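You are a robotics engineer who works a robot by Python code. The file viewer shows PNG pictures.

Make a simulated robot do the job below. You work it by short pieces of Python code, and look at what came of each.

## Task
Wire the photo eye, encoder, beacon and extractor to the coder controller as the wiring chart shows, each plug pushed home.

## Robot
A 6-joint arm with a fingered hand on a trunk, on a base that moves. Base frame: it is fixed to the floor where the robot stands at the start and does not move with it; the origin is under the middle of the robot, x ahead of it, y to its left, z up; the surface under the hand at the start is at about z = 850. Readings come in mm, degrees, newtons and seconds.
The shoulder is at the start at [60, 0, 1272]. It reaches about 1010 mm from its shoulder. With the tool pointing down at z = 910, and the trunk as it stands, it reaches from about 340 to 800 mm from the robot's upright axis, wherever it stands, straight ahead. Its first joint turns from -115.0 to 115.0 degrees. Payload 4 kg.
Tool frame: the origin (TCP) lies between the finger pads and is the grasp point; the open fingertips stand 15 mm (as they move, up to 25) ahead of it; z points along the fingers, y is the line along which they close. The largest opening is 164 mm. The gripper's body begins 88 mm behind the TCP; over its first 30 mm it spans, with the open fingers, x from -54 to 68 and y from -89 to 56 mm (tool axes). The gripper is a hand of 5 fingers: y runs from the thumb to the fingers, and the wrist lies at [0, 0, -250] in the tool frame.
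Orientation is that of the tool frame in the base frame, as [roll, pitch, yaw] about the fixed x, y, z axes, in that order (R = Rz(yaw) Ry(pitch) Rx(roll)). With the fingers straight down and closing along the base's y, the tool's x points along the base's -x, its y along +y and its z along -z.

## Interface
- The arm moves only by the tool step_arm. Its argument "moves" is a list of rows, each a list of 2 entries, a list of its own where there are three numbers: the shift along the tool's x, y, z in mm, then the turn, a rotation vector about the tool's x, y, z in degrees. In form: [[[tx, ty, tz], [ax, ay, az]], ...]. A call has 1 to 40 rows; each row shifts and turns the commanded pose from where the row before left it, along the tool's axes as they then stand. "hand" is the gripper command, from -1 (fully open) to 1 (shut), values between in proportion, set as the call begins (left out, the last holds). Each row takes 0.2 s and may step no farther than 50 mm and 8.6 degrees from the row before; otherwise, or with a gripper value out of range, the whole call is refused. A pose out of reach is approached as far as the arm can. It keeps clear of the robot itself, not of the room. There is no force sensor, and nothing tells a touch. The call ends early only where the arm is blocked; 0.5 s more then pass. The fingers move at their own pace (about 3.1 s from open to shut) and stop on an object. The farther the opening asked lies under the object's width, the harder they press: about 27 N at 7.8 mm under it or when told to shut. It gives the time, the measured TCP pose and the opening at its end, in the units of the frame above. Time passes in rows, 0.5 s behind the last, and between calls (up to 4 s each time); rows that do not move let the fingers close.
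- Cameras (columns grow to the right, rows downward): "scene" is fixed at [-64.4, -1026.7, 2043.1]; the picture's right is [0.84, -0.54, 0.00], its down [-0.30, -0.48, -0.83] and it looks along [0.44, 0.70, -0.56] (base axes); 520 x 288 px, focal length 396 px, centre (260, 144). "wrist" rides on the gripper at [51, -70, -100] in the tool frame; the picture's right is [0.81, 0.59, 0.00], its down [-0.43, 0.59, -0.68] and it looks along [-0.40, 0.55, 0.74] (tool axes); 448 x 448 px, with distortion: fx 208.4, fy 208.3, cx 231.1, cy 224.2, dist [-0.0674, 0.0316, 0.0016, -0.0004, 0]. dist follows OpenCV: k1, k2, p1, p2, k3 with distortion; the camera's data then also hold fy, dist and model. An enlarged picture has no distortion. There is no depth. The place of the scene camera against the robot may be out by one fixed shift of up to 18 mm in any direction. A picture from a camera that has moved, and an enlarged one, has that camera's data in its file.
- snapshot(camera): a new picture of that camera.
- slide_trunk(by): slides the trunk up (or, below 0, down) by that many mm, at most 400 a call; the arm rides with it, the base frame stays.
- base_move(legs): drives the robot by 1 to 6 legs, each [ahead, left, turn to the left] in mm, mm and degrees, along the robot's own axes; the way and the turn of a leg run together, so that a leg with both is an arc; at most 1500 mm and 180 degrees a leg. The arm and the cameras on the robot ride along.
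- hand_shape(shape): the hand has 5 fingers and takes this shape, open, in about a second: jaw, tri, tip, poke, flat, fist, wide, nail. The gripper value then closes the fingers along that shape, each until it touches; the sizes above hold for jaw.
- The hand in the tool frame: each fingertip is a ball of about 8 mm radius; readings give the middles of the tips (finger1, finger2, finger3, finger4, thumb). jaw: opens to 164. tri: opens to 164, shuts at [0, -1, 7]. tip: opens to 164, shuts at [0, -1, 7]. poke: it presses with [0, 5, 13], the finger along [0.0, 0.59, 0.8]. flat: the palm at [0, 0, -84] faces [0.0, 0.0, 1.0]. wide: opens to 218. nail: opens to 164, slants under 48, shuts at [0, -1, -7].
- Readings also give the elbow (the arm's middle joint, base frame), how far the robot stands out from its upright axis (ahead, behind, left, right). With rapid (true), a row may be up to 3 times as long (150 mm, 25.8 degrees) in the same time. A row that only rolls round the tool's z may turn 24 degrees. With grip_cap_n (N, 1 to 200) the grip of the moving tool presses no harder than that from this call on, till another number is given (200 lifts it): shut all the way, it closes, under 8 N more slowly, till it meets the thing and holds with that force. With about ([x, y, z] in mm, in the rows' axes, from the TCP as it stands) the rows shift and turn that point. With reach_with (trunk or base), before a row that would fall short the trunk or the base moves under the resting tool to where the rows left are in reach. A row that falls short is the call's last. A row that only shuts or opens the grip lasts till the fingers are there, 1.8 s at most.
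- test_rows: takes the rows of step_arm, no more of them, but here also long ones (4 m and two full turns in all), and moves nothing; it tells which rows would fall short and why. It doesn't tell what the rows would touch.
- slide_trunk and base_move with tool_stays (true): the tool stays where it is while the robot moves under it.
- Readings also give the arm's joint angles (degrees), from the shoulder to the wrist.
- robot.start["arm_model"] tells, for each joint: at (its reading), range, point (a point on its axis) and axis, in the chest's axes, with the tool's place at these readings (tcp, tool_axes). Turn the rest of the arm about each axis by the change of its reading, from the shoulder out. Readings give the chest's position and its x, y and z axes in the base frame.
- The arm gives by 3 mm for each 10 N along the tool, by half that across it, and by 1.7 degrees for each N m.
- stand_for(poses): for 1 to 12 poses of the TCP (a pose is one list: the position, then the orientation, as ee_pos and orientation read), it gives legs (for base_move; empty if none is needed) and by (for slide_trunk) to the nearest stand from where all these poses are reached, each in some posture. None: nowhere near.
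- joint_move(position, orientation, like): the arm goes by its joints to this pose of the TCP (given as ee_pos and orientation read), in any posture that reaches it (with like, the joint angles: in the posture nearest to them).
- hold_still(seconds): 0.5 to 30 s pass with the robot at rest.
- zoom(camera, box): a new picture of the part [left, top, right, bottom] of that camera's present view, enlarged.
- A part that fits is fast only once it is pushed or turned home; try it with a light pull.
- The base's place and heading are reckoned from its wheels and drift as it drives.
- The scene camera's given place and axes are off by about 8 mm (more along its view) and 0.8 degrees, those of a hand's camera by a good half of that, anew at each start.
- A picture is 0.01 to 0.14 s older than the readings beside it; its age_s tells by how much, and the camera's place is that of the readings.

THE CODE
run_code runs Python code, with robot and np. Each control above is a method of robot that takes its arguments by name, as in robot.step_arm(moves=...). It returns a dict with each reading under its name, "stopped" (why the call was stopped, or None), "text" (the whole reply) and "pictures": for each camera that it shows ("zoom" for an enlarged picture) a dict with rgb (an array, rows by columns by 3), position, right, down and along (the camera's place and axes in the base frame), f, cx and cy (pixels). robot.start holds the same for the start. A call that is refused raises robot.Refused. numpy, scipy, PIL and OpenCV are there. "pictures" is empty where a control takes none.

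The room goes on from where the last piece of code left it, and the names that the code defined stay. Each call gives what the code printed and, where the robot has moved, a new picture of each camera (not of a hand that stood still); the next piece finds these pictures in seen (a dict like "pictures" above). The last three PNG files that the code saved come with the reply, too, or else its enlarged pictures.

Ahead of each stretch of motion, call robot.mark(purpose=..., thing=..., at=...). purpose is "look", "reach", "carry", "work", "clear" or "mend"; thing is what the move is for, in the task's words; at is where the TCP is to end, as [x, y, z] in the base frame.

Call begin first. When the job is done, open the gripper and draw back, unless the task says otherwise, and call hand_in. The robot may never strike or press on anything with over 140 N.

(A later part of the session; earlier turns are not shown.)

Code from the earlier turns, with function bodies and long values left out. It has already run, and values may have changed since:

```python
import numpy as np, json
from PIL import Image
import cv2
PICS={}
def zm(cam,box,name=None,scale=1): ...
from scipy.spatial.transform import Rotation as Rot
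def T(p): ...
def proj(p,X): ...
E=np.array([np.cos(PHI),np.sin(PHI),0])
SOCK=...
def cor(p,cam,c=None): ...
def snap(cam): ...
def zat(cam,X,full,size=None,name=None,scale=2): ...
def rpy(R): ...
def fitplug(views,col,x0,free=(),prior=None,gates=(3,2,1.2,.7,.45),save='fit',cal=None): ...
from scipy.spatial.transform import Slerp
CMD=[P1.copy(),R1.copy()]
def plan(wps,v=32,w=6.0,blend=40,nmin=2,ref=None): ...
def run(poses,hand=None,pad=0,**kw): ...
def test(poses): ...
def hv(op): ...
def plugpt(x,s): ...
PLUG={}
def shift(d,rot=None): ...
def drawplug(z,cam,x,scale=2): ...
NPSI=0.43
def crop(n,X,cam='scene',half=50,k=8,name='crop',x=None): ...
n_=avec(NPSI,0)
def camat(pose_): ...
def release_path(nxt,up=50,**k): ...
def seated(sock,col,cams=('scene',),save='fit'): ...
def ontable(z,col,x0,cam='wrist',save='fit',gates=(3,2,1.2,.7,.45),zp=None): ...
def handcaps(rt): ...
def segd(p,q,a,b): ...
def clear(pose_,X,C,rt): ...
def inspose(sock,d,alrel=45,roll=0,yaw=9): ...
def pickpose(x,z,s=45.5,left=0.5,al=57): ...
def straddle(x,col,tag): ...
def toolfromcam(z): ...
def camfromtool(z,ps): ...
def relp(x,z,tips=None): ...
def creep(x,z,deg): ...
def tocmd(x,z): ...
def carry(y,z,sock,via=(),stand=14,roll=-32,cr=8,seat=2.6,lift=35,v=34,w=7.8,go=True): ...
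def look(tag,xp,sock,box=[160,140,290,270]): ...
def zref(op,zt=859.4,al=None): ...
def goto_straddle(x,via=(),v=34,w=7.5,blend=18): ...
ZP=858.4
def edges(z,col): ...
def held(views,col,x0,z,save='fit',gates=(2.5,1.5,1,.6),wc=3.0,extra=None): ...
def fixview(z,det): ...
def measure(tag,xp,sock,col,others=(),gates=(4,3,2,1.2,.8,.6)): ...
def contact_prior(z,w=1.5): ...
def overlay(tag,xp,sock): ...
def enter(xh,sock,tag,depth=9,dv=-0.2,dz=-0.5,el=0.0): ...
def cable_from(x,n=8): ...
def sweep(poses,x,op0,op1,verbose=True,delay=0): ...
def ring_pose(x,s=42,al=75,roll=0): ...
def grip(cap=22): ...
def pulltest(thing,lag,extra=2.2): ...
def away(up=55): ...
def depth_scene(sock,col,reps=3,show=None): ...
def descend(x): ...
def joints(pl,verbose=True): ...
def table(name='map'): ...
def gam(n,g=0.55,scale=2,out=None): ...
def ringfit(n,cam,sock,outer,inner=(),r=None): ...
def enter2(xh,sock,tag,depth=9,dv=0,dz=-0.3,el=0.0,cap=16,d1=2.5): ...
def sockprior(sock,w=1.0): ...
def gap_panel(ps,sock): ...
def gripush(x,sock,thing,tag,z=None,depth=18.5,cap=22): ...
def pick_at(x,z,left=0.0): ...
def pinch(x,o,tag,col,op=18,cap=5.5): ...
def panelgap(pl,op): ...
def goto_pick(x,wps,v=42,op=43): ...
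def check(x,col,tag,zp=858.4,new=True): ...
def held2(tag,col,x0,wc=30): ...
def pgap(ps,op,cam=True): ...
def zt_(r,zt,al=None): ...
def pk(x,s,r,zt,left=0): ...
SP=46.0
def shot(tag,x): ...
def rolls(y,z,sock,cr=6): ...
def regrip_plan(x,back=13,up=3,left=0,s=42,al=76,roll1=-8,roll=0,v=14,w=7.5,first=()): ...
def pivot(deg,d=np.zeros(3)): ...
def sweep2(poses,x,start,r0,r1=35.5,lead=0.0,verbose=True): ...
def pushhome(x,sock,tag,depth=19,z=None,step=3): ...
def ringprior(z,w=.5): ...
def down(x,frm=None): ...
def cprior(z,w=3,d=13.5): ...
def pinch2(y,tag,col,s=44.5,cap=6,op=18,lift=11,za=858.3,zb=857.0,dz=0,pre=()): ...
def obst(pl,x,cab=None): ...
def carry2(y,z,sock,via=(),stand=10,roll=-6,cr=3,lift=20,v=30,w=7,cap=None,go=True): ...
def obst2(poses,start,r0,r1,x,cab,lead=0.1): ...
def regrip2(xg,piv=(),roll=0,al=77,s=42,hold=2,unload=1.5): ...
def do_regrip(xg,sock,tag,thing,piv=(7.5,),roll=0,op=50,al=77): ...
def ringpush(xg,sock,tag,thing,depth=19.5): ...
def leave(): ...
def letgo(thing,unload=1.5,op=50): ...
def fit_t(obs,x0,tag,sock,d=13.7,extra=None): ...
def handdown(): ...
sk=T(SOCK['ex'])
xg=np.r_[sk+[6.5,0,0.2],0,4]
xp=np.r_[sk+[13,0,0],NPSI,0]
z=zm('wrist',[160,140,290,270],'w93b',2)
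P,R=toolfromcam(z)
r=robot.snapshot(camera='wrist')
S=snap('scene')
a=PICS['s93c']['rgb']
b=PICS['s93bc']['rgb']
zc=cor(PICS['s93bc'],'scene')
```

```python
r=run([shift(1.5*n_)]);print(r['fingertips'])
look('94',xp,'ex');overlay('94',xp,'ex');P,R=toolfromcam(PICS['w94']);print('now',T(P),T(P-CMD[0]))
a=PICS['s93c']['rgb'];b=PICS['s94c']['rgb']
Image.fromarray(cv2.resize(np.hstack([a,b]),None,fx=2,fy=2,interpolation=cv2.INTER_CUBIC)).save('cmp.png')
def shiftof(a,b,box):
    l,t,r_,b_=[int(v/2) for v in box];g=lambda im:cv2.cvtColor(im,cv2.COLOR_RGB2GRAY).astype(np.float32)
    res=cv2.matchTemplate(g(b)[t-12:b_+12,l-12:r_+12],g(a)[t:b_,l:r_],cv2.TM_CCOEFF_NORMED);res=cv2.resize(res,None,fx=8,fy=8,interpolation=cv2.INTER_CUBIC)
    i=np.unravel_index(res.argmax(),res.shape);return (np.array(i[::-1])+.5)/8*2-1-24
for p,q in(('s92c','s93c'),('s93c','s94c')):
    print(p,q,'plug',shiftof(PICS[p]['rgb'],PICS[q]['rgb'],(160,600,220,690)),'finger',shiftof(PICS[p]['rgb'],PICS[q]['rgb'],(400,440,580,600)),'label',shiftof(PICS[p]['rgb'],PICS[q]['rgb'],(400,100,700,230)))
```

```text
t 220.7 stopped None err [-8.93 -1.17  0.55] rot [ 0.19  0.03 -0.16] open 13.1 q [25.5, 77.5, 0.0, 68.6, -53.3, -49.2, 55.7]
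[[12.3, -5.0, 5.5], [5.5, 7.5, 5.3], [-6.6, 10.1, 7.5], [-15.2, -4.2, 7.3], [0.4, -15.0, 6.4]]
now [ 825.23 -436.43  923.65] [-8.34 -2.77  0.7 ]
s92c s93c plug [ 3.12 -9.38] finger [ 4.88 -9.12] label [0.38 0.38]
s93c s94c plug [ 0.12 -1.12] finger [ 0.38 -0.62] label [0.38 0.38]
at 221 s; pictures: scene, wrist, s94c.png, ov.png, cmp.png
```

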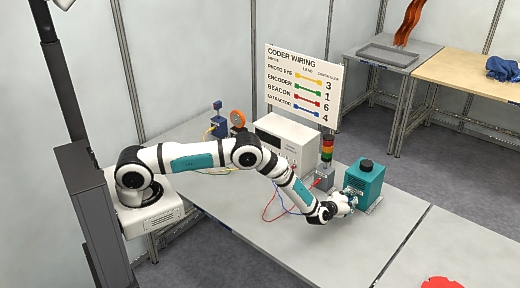

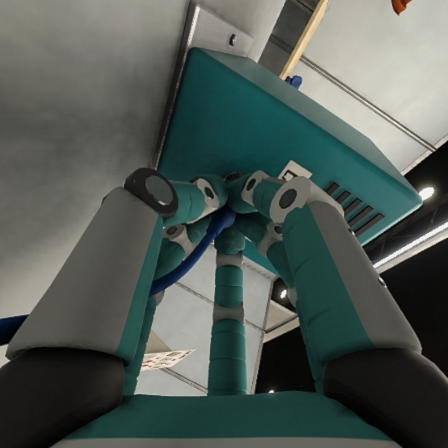

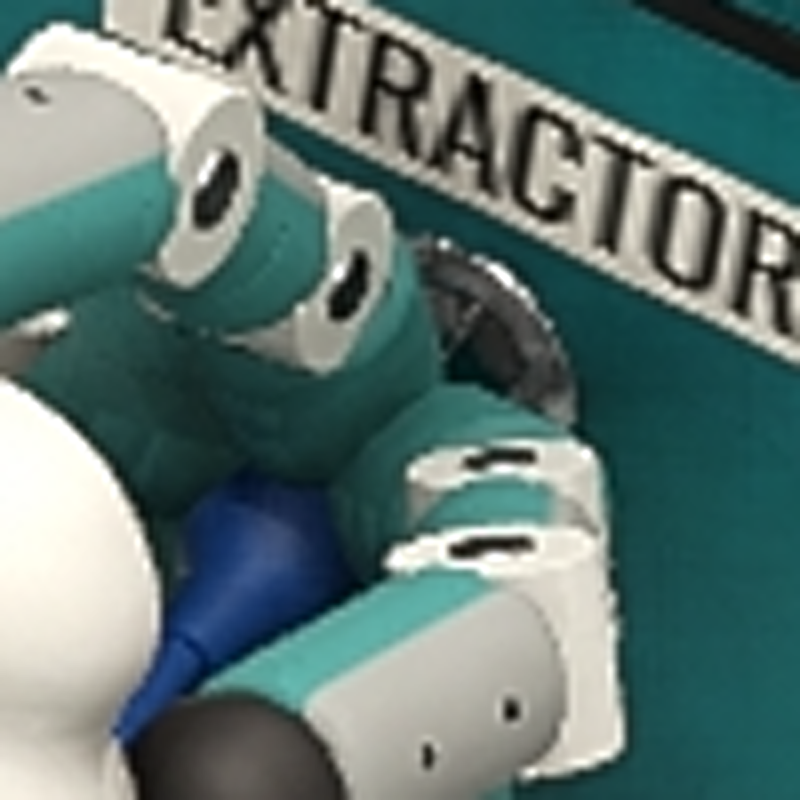

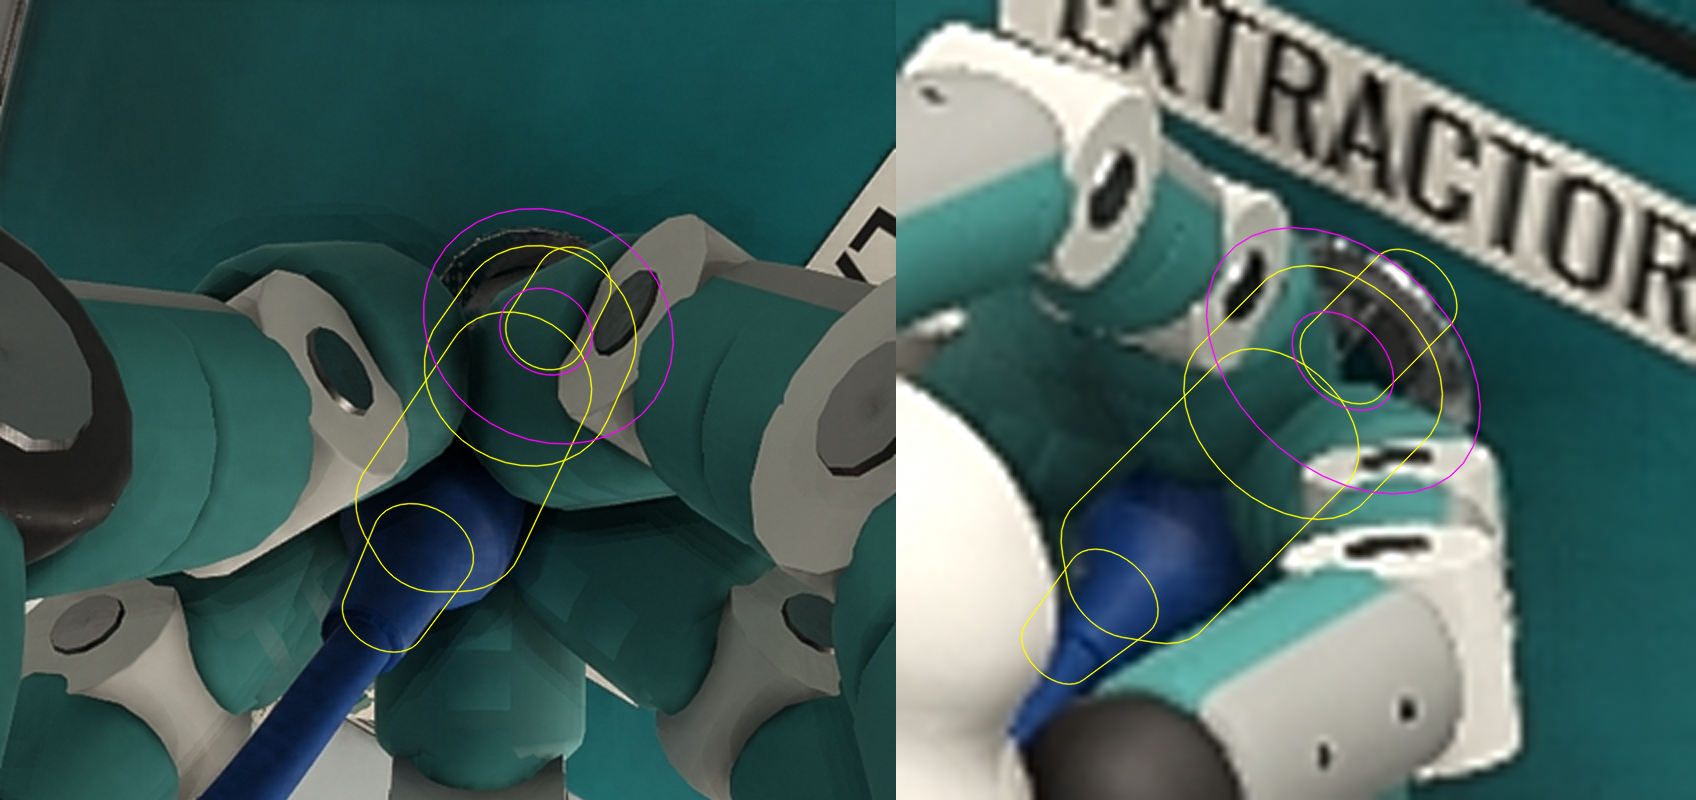

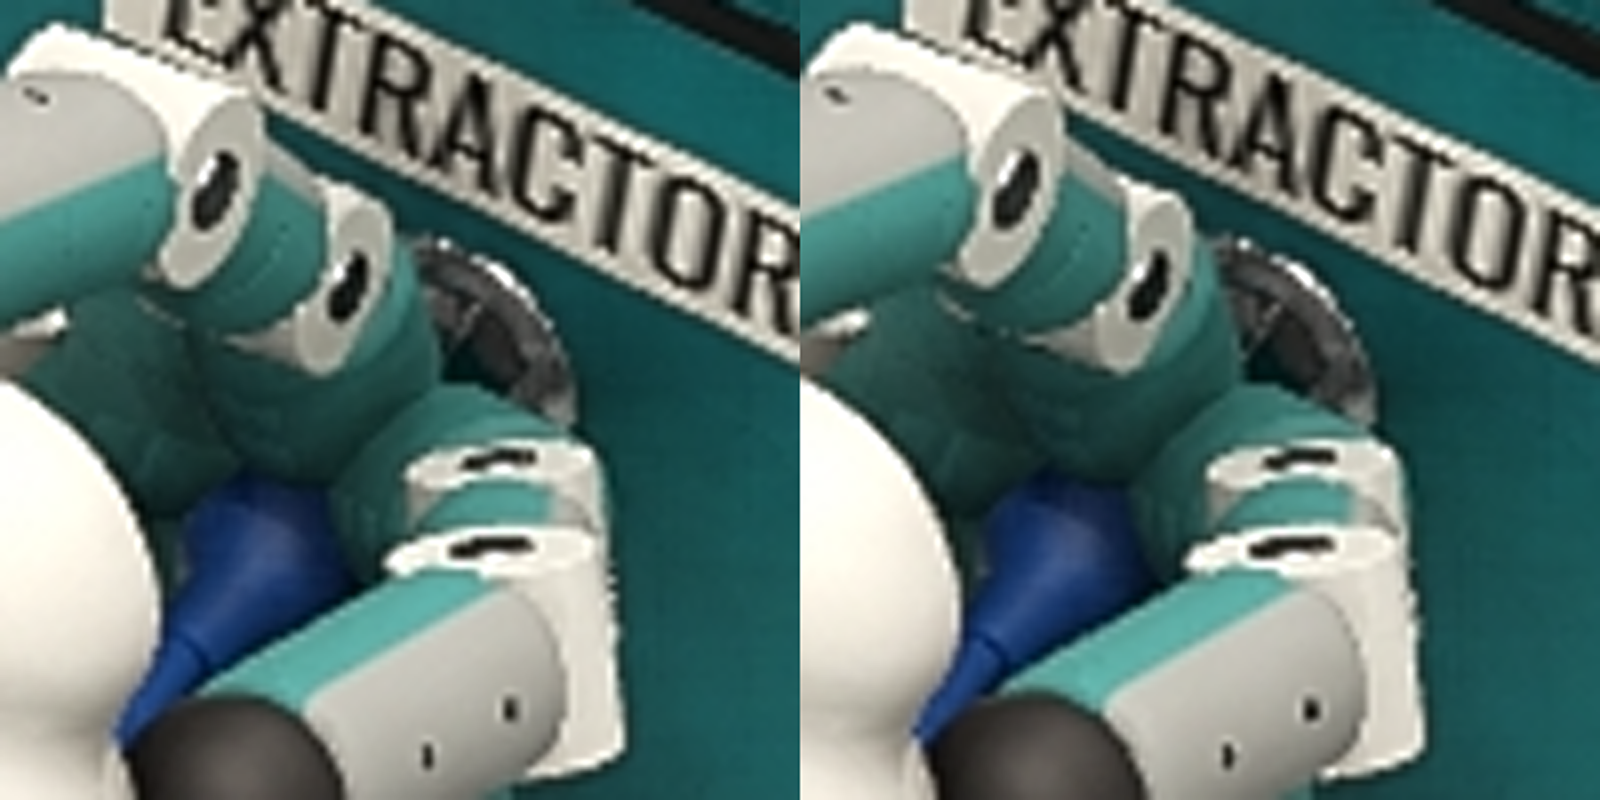

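```python
r=pulltest('blue plug in the extractor',7.0,2.4)
look('95',xp,'ex');P,R=toolfromcam(PICS['w95']);print('now',T(P),T(P-CMD[0]))
p,q='s94c','s95c'
print('plug',shiftof(PICS[p]['rgb'],PICS[q]['rgb'],(160,600,220,690)),'finger',shiftof(PICS[p]['rgb'],PICS[q]['rgb'],(400,440,580,600)),'nut',shiftof(PICS[p]['rgb'],PICS[q]['rgb'],(450,310,520,375)))
a=PICS[p]['rgb'];b=PICS[q]['rgb']
Image.fromarray(cv2.resize(np.hstack([a,b]),None,fx=2,fy=2,interpolation=cv2.INTER_CUBIC)).save('cmp.png')
table()
```

```text
t 221.5 stopped None err [-0.05 -0.73  0.65] rot [ 0.21 -0.15 -0.05] open 13.0 q [25.7, 77.1, 0.0, 69.4, -53.1, -49.7, 55.1]
now [ 824.95 -435.61  923.05] [ 0.77 -1.88  0.1 ]
plug [-5.12  0.62] finger [-5.38 -0.38] nut [1.88 2.62]
at 222 s; pictures: scene, wrist, s95c.png, cmp.png, map.png
```

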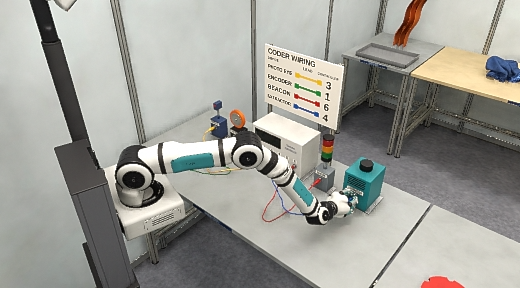

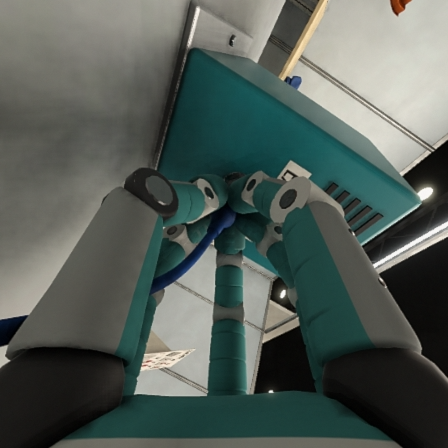

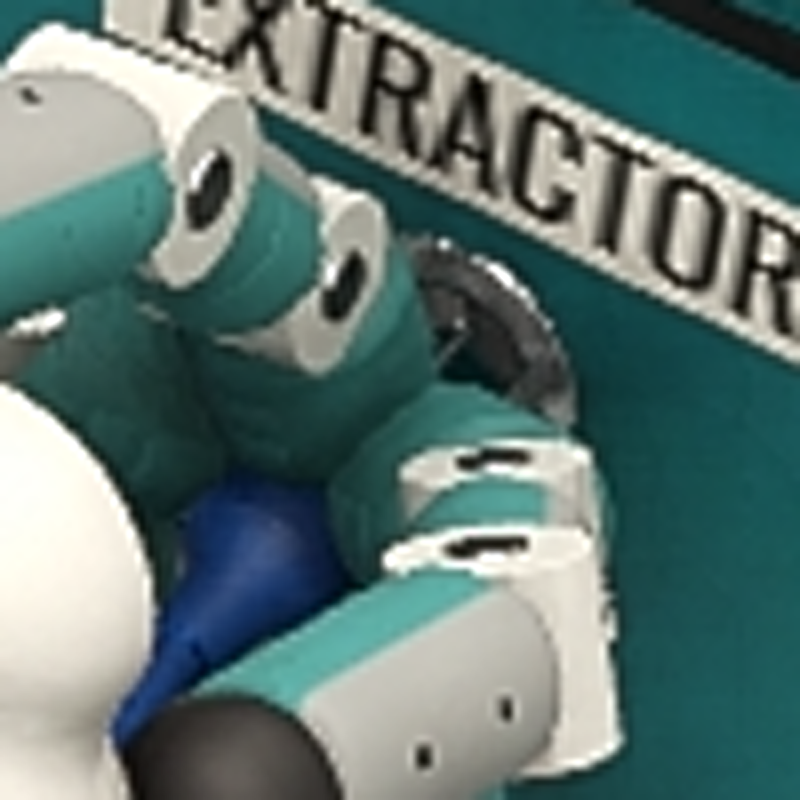

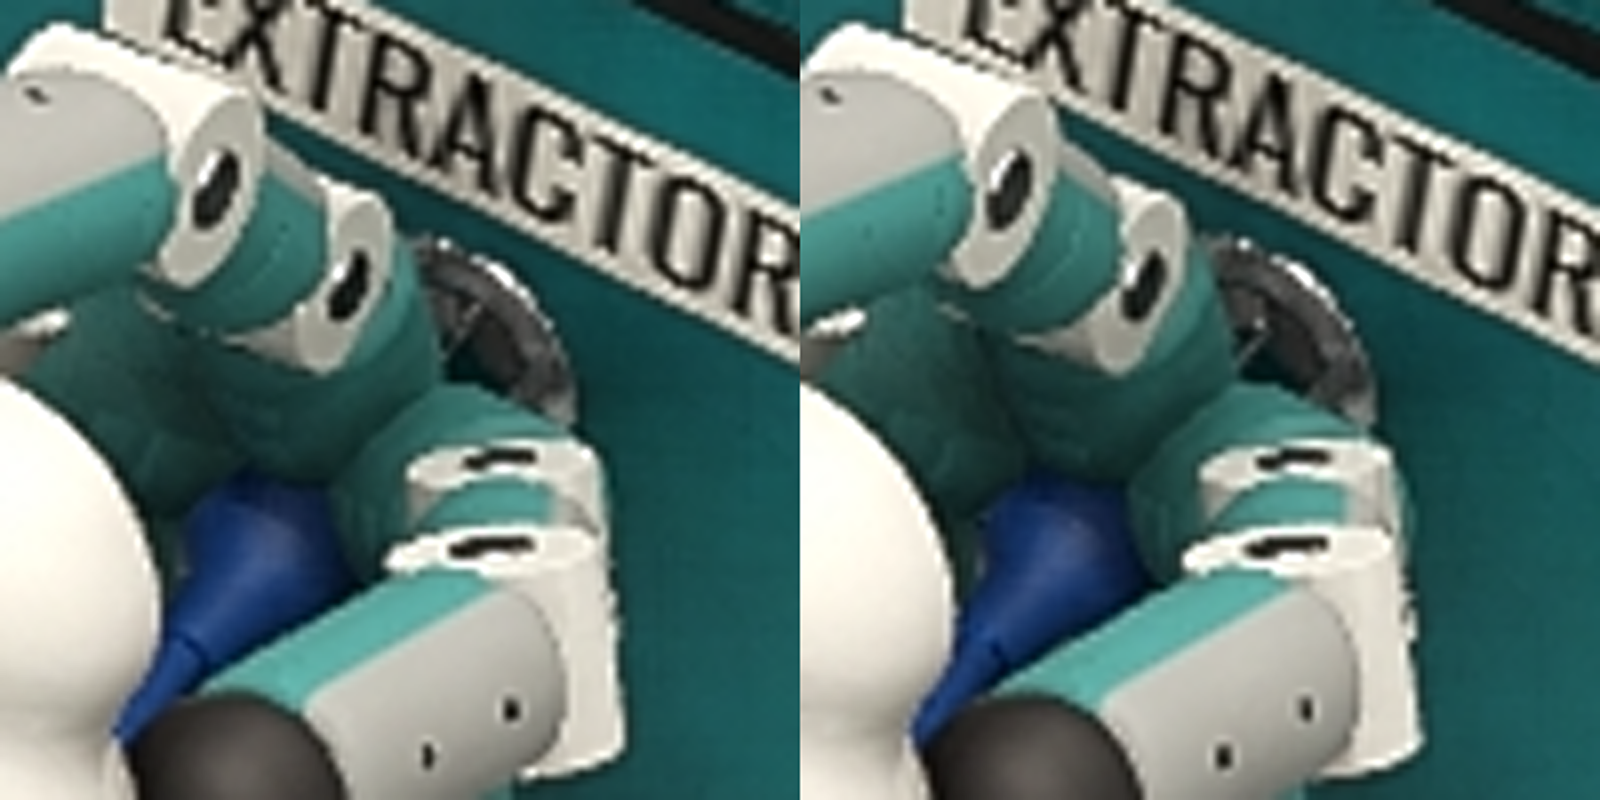

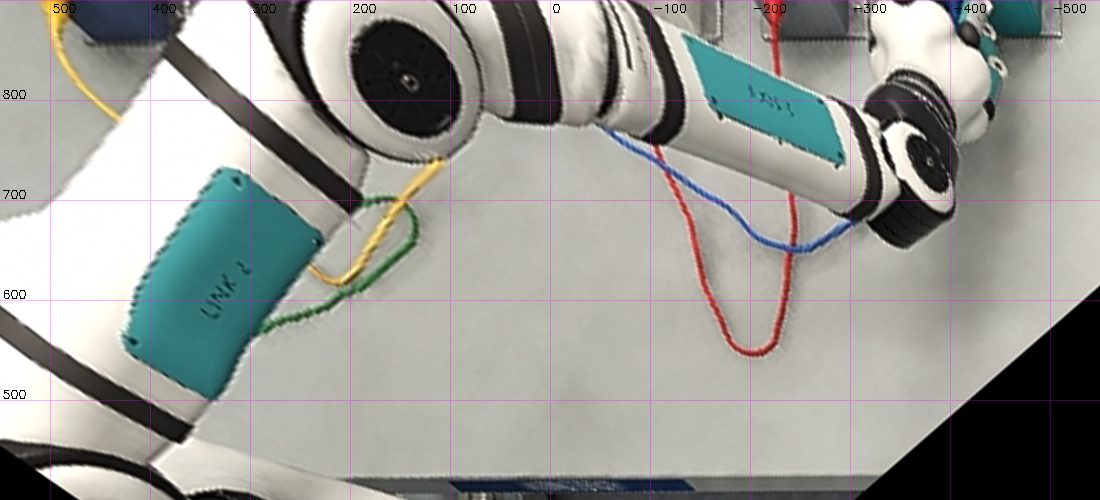

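```python
print(PLUG['g1'],PLUG['g2'])
print([ (j.get('range')) for j in robot.start['arm_model']['joints']] if 'joints' in robot.start['arm_model'] else robot.start['arm_model'].keys())
xg1=np.array(PLUG['g1'],float);xg1[2]=ZP
old=tuple(c.copy() for c in CMD)
CMD[0],CMD[1]=shift(0.5*n_)
mid1=pk(np.r_[690,-250,ZP,15,0],SP,23.5,1010)
mid2=pk(np.r_[600,300,ZP,95,0],SP,23.5,985)
wps=leave()+[mid1,mid2,pk(xg1,SP,23.5,930),pk(xg1,SP,23.5,905)]
pl=plan(wps,v=40,w=7.5,blend=16)
CMD[0],CMD[1]=old
print(len(pl));np.set_printoptions(linewidth=220);o=joints(pl)
print(np.array([T(p) for p,r in pl]).round(0).astype(int).T)
print(obst2(pl[:10],old,[33]*5,33,xp,cable_from(xp)))
```

```text
[567.01 454.98 858.39 114.9   -0.04] [529.49 426.87 858.39 103.4   -0.05]
dict_keys(['at', 'range', 'point', 'axis', 'slides', 'tcp', 'tool_axes'])
28
[[  26   27   27   27   26   26   25   25   23   21   18   15   12    8    4    0   -5   -9  -14  -19  -23  -27  -31  -35  -39  -42  -44  -44]
 [  76   72   66   60   54   49   44   39   35   34   33   33   33   33   33   34   34   35   37   38   40   42   46   49   53   58   61   62]
 [  72   76   83   91   98  104  110  114  118  120  122  123  124  125  125  124  123  122  120  117  113  109  105  100   94   87   84   83]
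 [ -53  -52  -51  -54  -58  -63  -69  -76  -83  -86  -87  -89  -91  -92  -94  -95  -97  -99 -101 -104 -107 -109 -111 -112 -114 -117 -117 -117]
 [ -50  -51  -50  -48  -46  -43  -41  -39  -37  -39  -40  -41  -43  -43  -44  -45  -46  -46  -47  -48  -49  -50  -51  -52  -53  -55  -55  -55]
 [  54   48   42   45   48   53   59   66   73   72   71   69   68   67   67   67   67   68   69   71   72   75   76   77   79   81   81   81]
 [   0    0    0    0    0    0    0    0    0    0    0    0    0    0    0    0    0    0    0    0    0    0    0    0    0    0    0    0]]
[[ 815  805  792  769  746  723  700  677  656  651  647  644  640  636  632  628  624  620  616  612  608  604  599  594  589  585  583  583]
 [-436 -438 -435 -407 -378 -348 -319 -290 -259 -220 -180 -140  -99  -59  -19   21   61  101  141  180  220  259  297  334  371  407  421  421]
 [ 929  951  981  990  998 1006 1013 1021 1027 1026 1024 1022 1020 1018 1017 1015 1013 1011 1009 1007 1005 1002  991  978  966  953  936  923]]
[[ 11  -2  24  52  80 114 150 182 215 241]
 [ 13  -2  22  46  69  99 133 168 203 231]]
at 222 s; pictures: none, as the robot has not moved
```

```python
def upaxis():
    e=CMD[1]@E;e=e-(e@n_)*n_;return -e/np.linalg.norm(e)
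print(T(upaxis()),T(-handdown()))
def leave2(b1=15,b2=34,up=55,side=0):
    u_=upaxis();s_=np.cross(u_,n_);return [shift(-b1*n_+4*u_),shift(-b2*n_+up*u_+side*s_)]
def fine(pl,start,k=4):
    out=[];prev=start
    for ps in pl:
        for f in np.arange(1,k+1)/k: out.append((prev[0]*(1-f)+ps[0]*f,Slerp([0,1],Rot.from_matrix([prev[1],ps[1]]))(f).as_matrix()))
        prev=ps
    return out
CMD[0],CMD[1]=shift(0.5*n_);st=tuple(c.copy() for c in CMD)
for b1,b2,up,side in((15,34,55,0),(20,36,60,0),(22,40,60,0),(22,40,60,4),(22,40,60,-4),(26,40,65,0)):
    pl=plan(leave2(b1,b2,up,side)+[mid1,mid2,pk(xg1,SP,23.5,930),pk(xg1,SP,23.5,905)],v=40,w=7.5,blend=14)
    print(b1,b2,up,side,len(pl));print(obst2(fine(pl[:4],st),st,[33]*5,33,xp,cable_from(xp),lead=5))
CMD[0],CMD[1]=old
```

```text
[-0.    0.14  0.99] [-0.    0.1   0.99]
15 34 55 0 28
[[13 12 12 12 10  8  7  8 11 16 23 30 35 41 48 56]
 [17 17 16 15 11  9  7  7  9 13 20 27 30 35 40 47]]
20 36 60 0 28
[[13 13 13 14 11  9  9  9 11 16 23 30 35 40 47 54]
 [17 18 17 16 13 10  8  7  8 13 20 28 31 35 40 46]]
22 40 60 0 28
[[13 13 14 15 12 10 10 11 12 17 24 31 36 41 48 55]
 [17 18 17 16 13 10  8  7  8 13 20 28 31 35 40 46]]
22 40 60 4 28
[[13 13 14 15 12 10  9 10 11 16 22 30 35 41 48 55]
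 [17 18 17 16 13 10  7  6  6 11 18 26 30 34 40 47]]
22 40 60 -4 28
[[13 13 14 15 12 11 10 10 12 17 24 32 37 42 48 54]
 [17 18 17 16 13 11  8  6  8 13 20 28 32 35 40 46]]
26 40 65 0 28
[[13 14 14 15 13 12 12 12 13 17 23 30 35 40 46 53]
 [17 18 18 17 14 11  9  8  8 12 19 27 31 35 40 46]]
at 222 s; pictures: none, as the robot has not moved
```

```python
letgo('blue plug in the extractor',unload=1.2)
pl=plan(leave2(22,40,60)+[mid1,mid2,pk(xg1,SP,23.5,925),pk(xg1,SP,23.5,887)],v=40,w=7.5,blend=14)
test(pl)
robot.mark(purpose='reach',thing='green plug for the encoder',at=pl[-1][0].tolist())
r=run(pl,hand=hv(48));print(r['fingertips'])
z=zm('wrist',[120,110,330,320],'w96',2)
table()
depth_scene('ex','b')
```

```text
t 222.6 stopped None err [-0.29 -1.24  0.45] rot [0.09 0.02 0.04] open 51.7 q [25.7, 77.0, 0.0, 69.4, -53.2, -49.6, 55.2]
[[31.6, -9.4, 7.0], [19.8, 26.4, 5.5], [-20.2, 26.5, 6.3], [-32.9, -10.6, 6.8], [-0.3, -35.2, 7.0]]
every row is in reach
fingertips at the last pose, as now bent (base frame): [[409.0, 557.0, 909.0], [423.0, 588.0, 927.0], [458.0, 598.0, 909.0], [465.0, 571.0, 881.0], [435.0, 544.0, 881.0]]
t 229.2 stopped None err [-0.08 -1.08  1.2 ] rot [-0.14  0.01  0.07] open 48.2 q [-43.4, 63.6, 0.0, 82.5, -116.0, -54.4, 79.1]
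[[29.9, -9.7, 7.2], [19.4, 25.5, 6.4], [-18.0, 25.6, 6.6], [-30.2, -9.8, 7.0], [-0.8, -31.9, 7.1]]
ex depth,yaw,pitch [12.69  1.05 -0.01] sd [0.05 0.03 0.17]
at 229 s; pictures: scene, wrist, w96.png, map.png, crop.png
```

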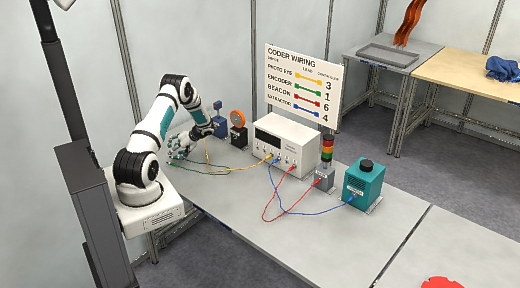

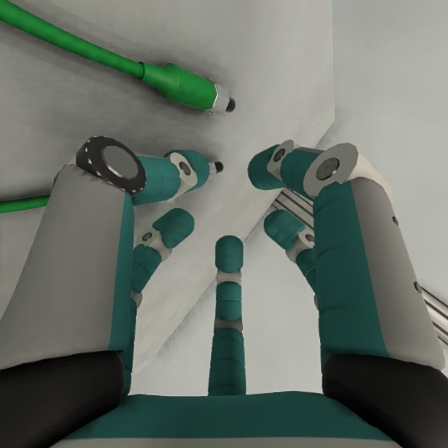

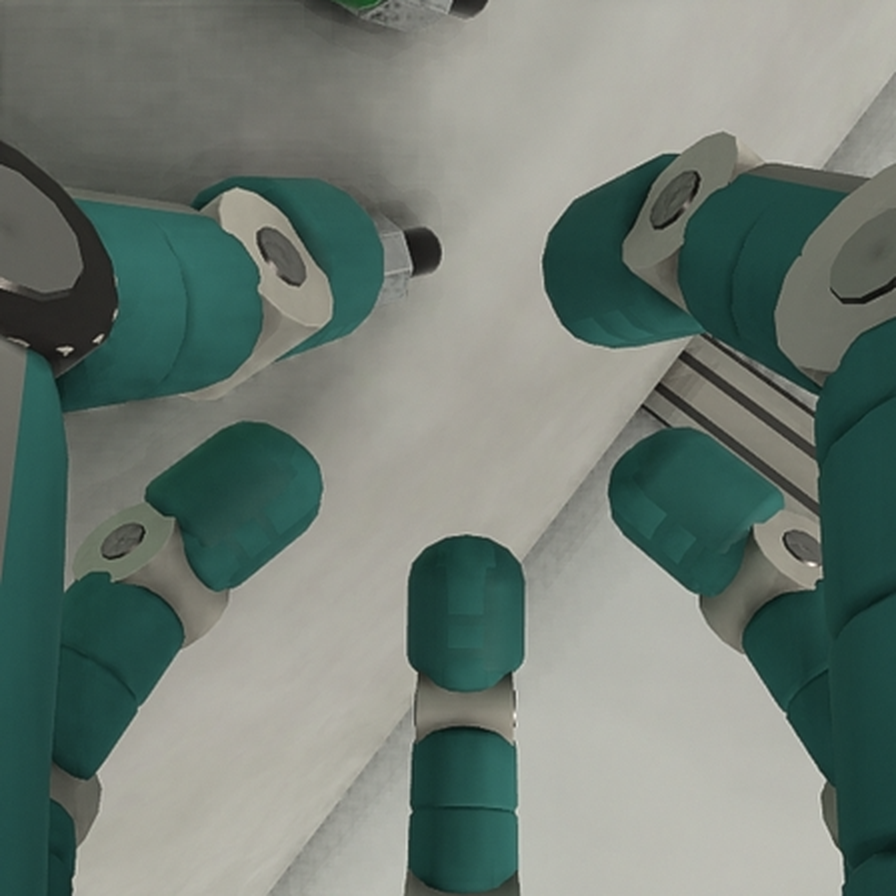

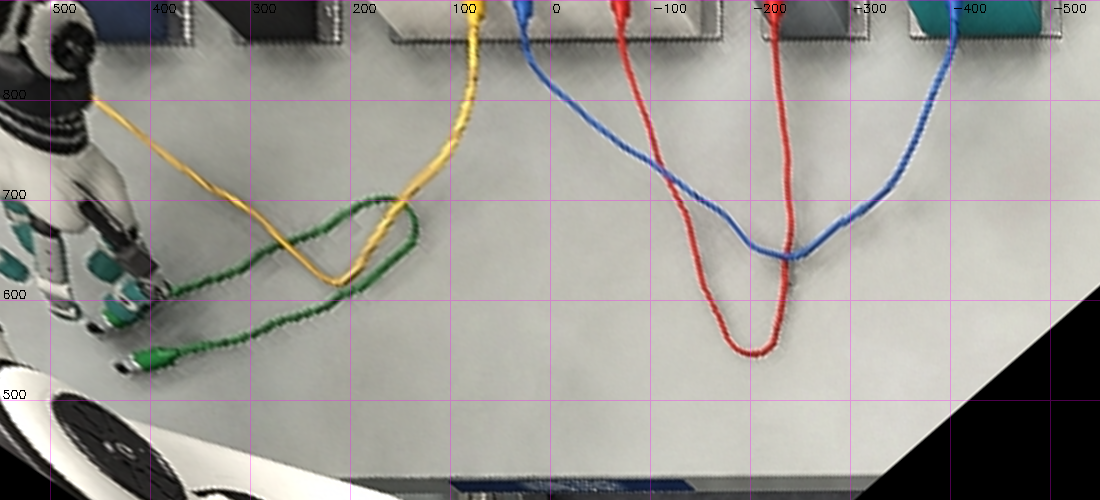

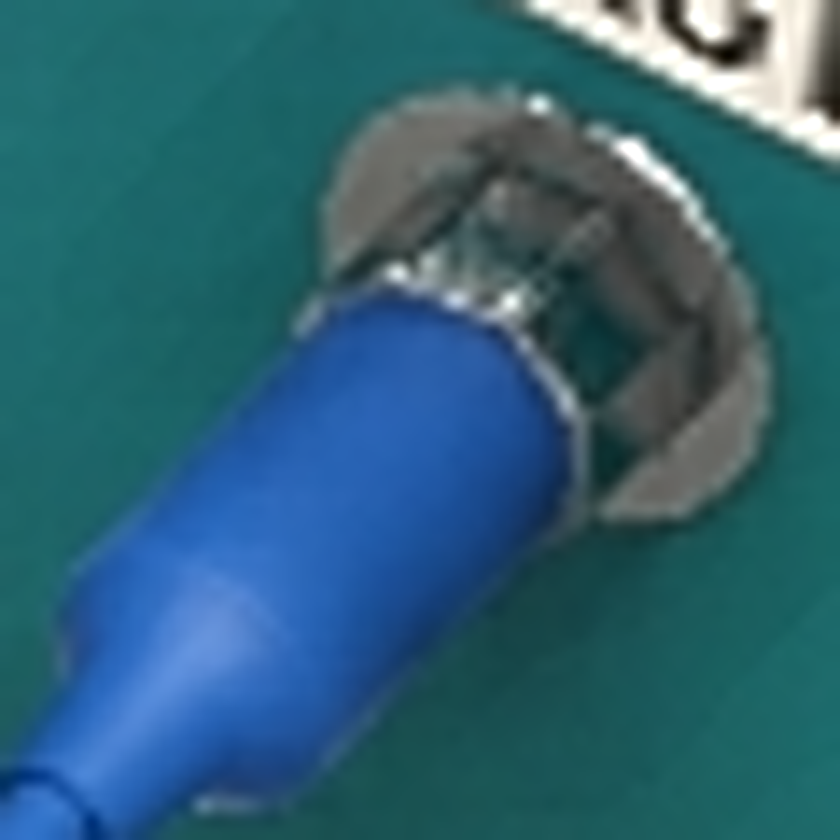

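```python
ims=[]
for s_,c_ in(('be','r'),('s6','r'),('s4','b'),('s3','y'),('ex','b')):
    depth_scene(s_,c_,show='d'+s_);ims.append(cv2.resize(PICS['d'+s_]['rgb'],(420,420)))
ims.append(np.zeros_like(ims[0]))
Image.fromarray(np.vstack([np.hstack(ims[:3]),np.hstack(ims[3:])])).save('depths.png')
Sf=snap('scene');zs=zat('scene',plugpt(xg1,30),Sf,name='sg1')
zw=zm('wrist',[90,20,290,220],'w96b',2)
zc=camfromtool(zw,CMD)
xg2=np.array(PLUG['g2'],float)
Image.fromarray(drawplug(zc,'wrist',xg1)//2+drawplug(zc,'wrist',xg2)//2).save('ov.png')
import os,time
os.utime('depths.png');
```

```text
be depth,yaw,pitch [12.72  0.24  1.08] sd [0.1  0.15 0.25]
s6 depth,yaw,pitch [11.86  2.15 -1.88] sd [0.17 0.3  0.34]
s4 depth,yaw,pitch [12.12  2.   -2.28] sd [0.18 0.28 0.34]
s3 depth,yaw,pitch [12.8   0.77 -0.83] sd [0.08 0.17 0.21]
ex depth,yaw,pitch [12.68  1.03 -0.05] sd [0.05 0.05 0.17]
at 229 s; pictures: w96b.png, depths.png, ov.png
```

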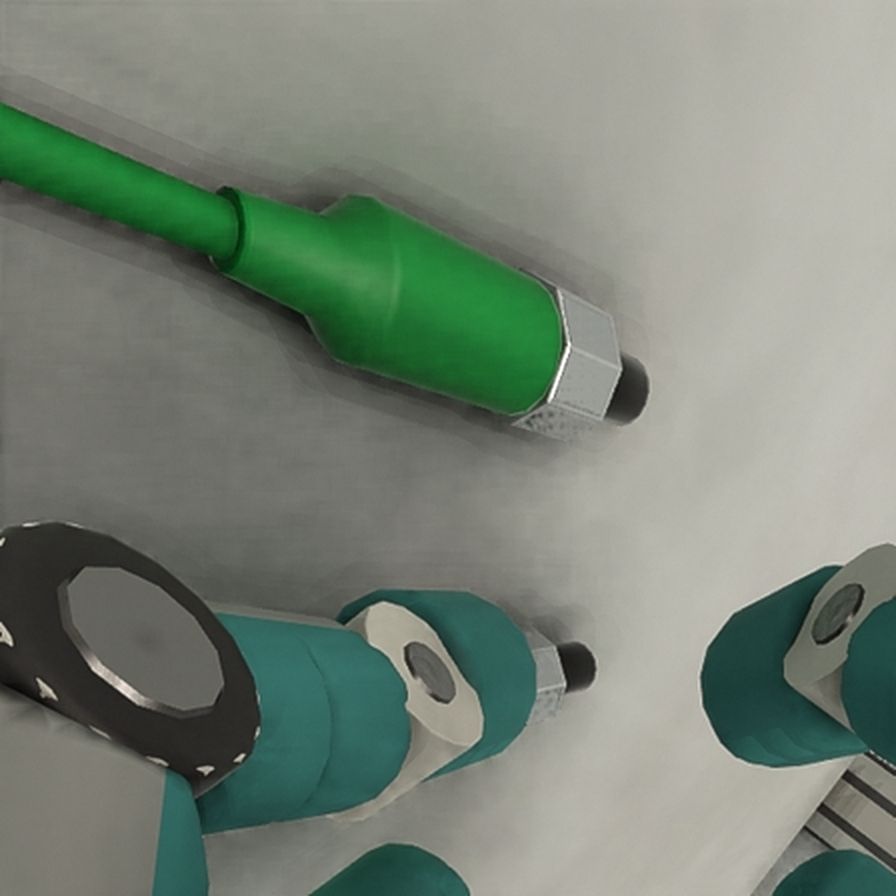

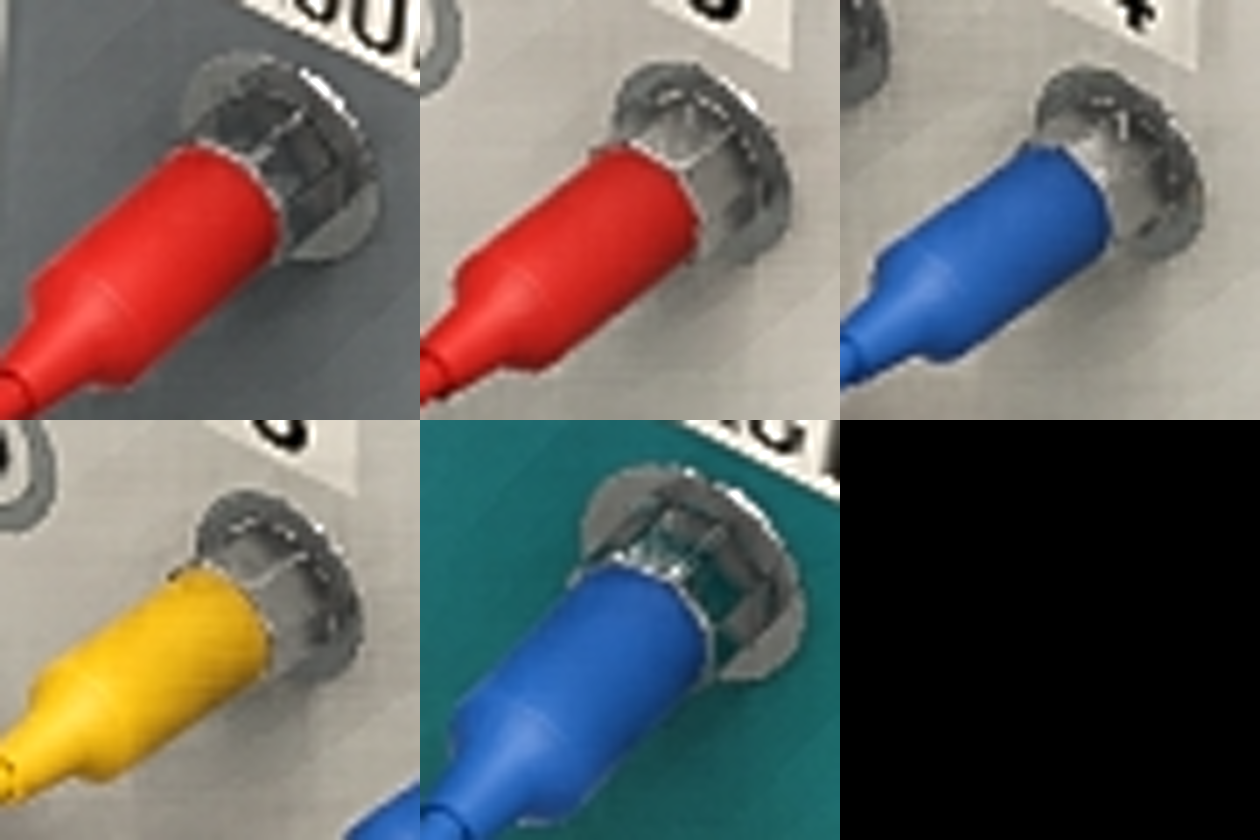

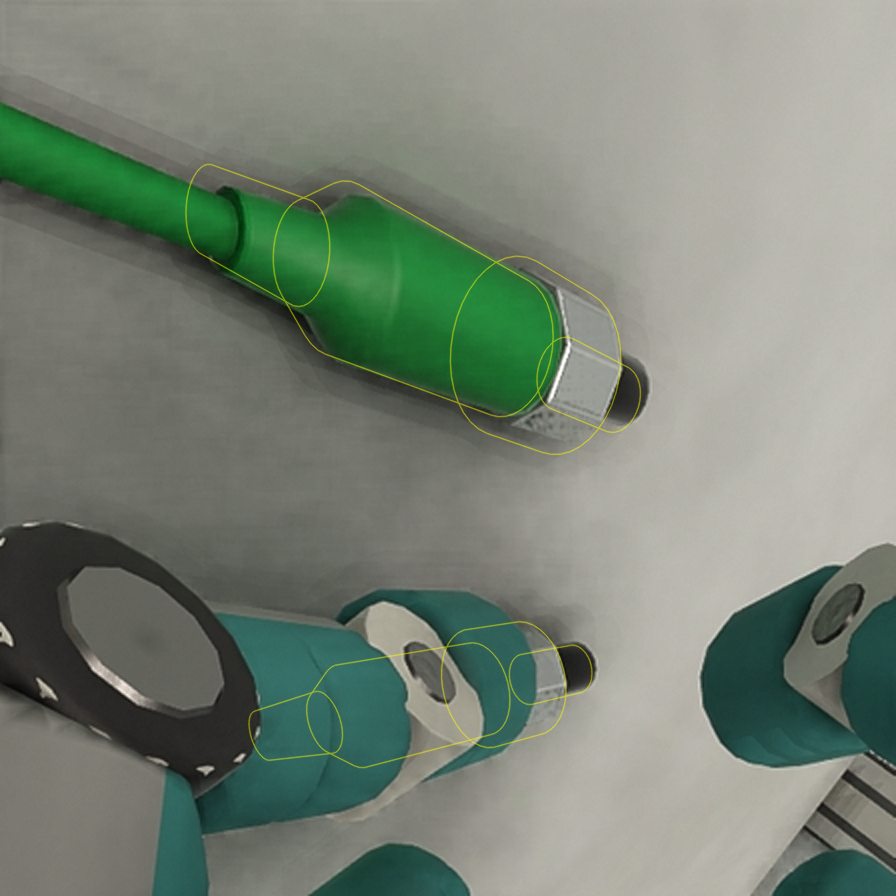

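```python
y2f,_=fitplug([(zc,'wrist')],'g',xg2,prior=lambda y:[(y[2]-857.3)*400,(y[4]-0.2)*100],gates=(4,3,2,1,.6),save=None);print(y2f)
xg1=xg1+np.r_[-0.3,0.8,0,0,0]
down(xg1)
y,o=check(xg1,'g','97',zp=858.4-1.2)
```

```text
plug [527.48 429.34 857.3  105.59   0.2 ] {} n [(571, 39)] med 0.32
[527.48 429.34 857.3  105.59   0.2 ]
t 230.4 stopped None err [1.44 0.16 1.4 ] rot [-0.16  0.1  -0.03] open 42.3 q [-43.5, 66.7, 0.0, 80.4, -115.4, -54.0, 78.2]
[[27.5, -9.4, 7.2], [17.1, 23.3, 6.3], [-17.2, 23.1, 6.3], [-27.2, -7.9, 5.7], [-0.2, -28.7, 6.0]]
plug [565.99 457.84 857.2  115.14   0.2 ] {} n [(458, 90)] med 0.3
f1(28.3,28.1,27.7) f2(15.1,0.4,43.2) f3(29.1,-27.2,28.4) f4(50.7,-16.9,6.2) th(51.0,17.1,5.3)
off: left -0.1, s 50.9
at 230 s; pictures: scene, wrist, w97.png, fit.png
```

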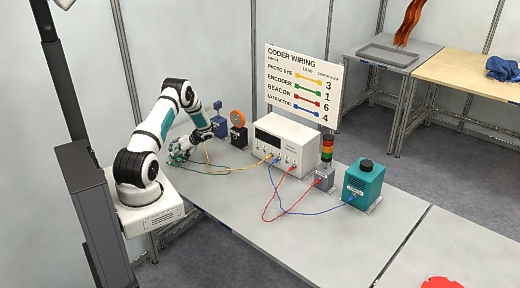

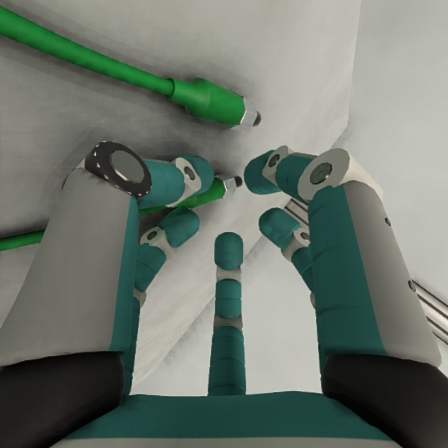

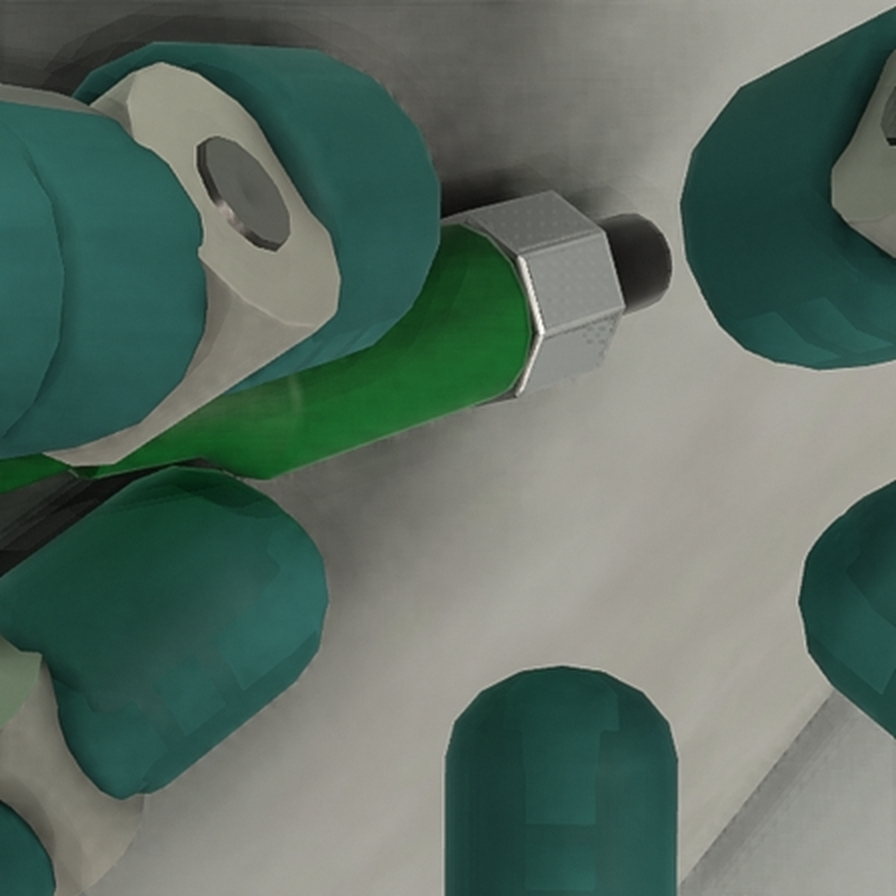

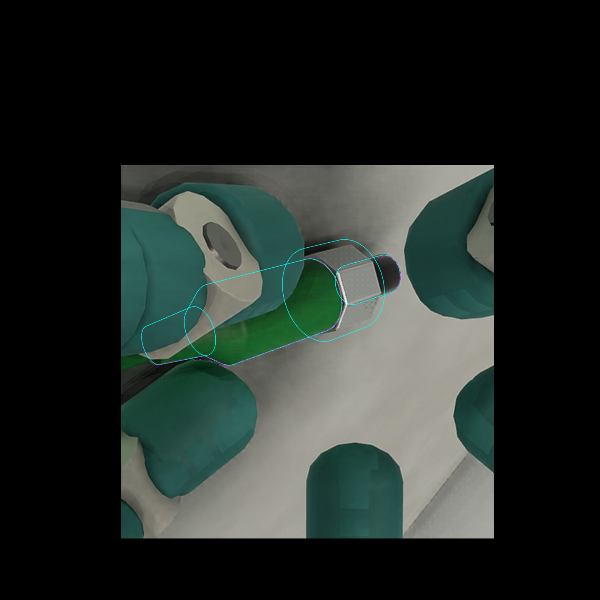

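```python
z=pinch2(y,'98','g',dz=1.3)
gam('w98',.7)
```

```text
t 231.3 stopped None err [ 2.1  -0.24  5.2 ] rot [-0.08 -0.19 -0.37] open 42.7 q [-43.9, 67.7, 0.0, 79.4, -115.2, -53.7, 78.3]
[[27.6, -9.4, 7.0], [17.1, 24.2, 7.3], [-16.7, 22.4, 7.2], [-27.5, -8.1, 6.1], [-0.5, -27.7, 5.8]]
t 232.4 stopped None err [ 0.67 -0.14  1.3 ] rot [-0.02 -0.07 -0.31] open 25.9 q [-43.9, 68.1, 0.0, 79.3, -114.9, -53.6, 77.9]
[[12.7, -4.3, 2.9], [6.3, 10.2, 2.4], [-7.5, 9.8, 2.1], [-19.5, -0.5, 5.1], [0.3, -19.9, 6.6]]
t 233.3 stopped None err [ 2.25 -0.08  2.  ] rot [-0.02 -0.07 -0.31] open 25.6 q [-43.8, 66.3, 0.0, 80.4, -115.4, -53.9, 78.7]
[[11.5, -3.5, 1.9], [6.3, 10.2, 2.4], [-6.9, 9.6, 2.3], [-19.2, 0.3, 4.5], [0.3, -19.9, 6.6]]
tip distance 28.2
view fix [-0.38  0.29 -0.2 ] [0. 0. 0.] res 0
at 233 s; pictures: scene, wrist, s98.png, s98c.png, w98g.png
```

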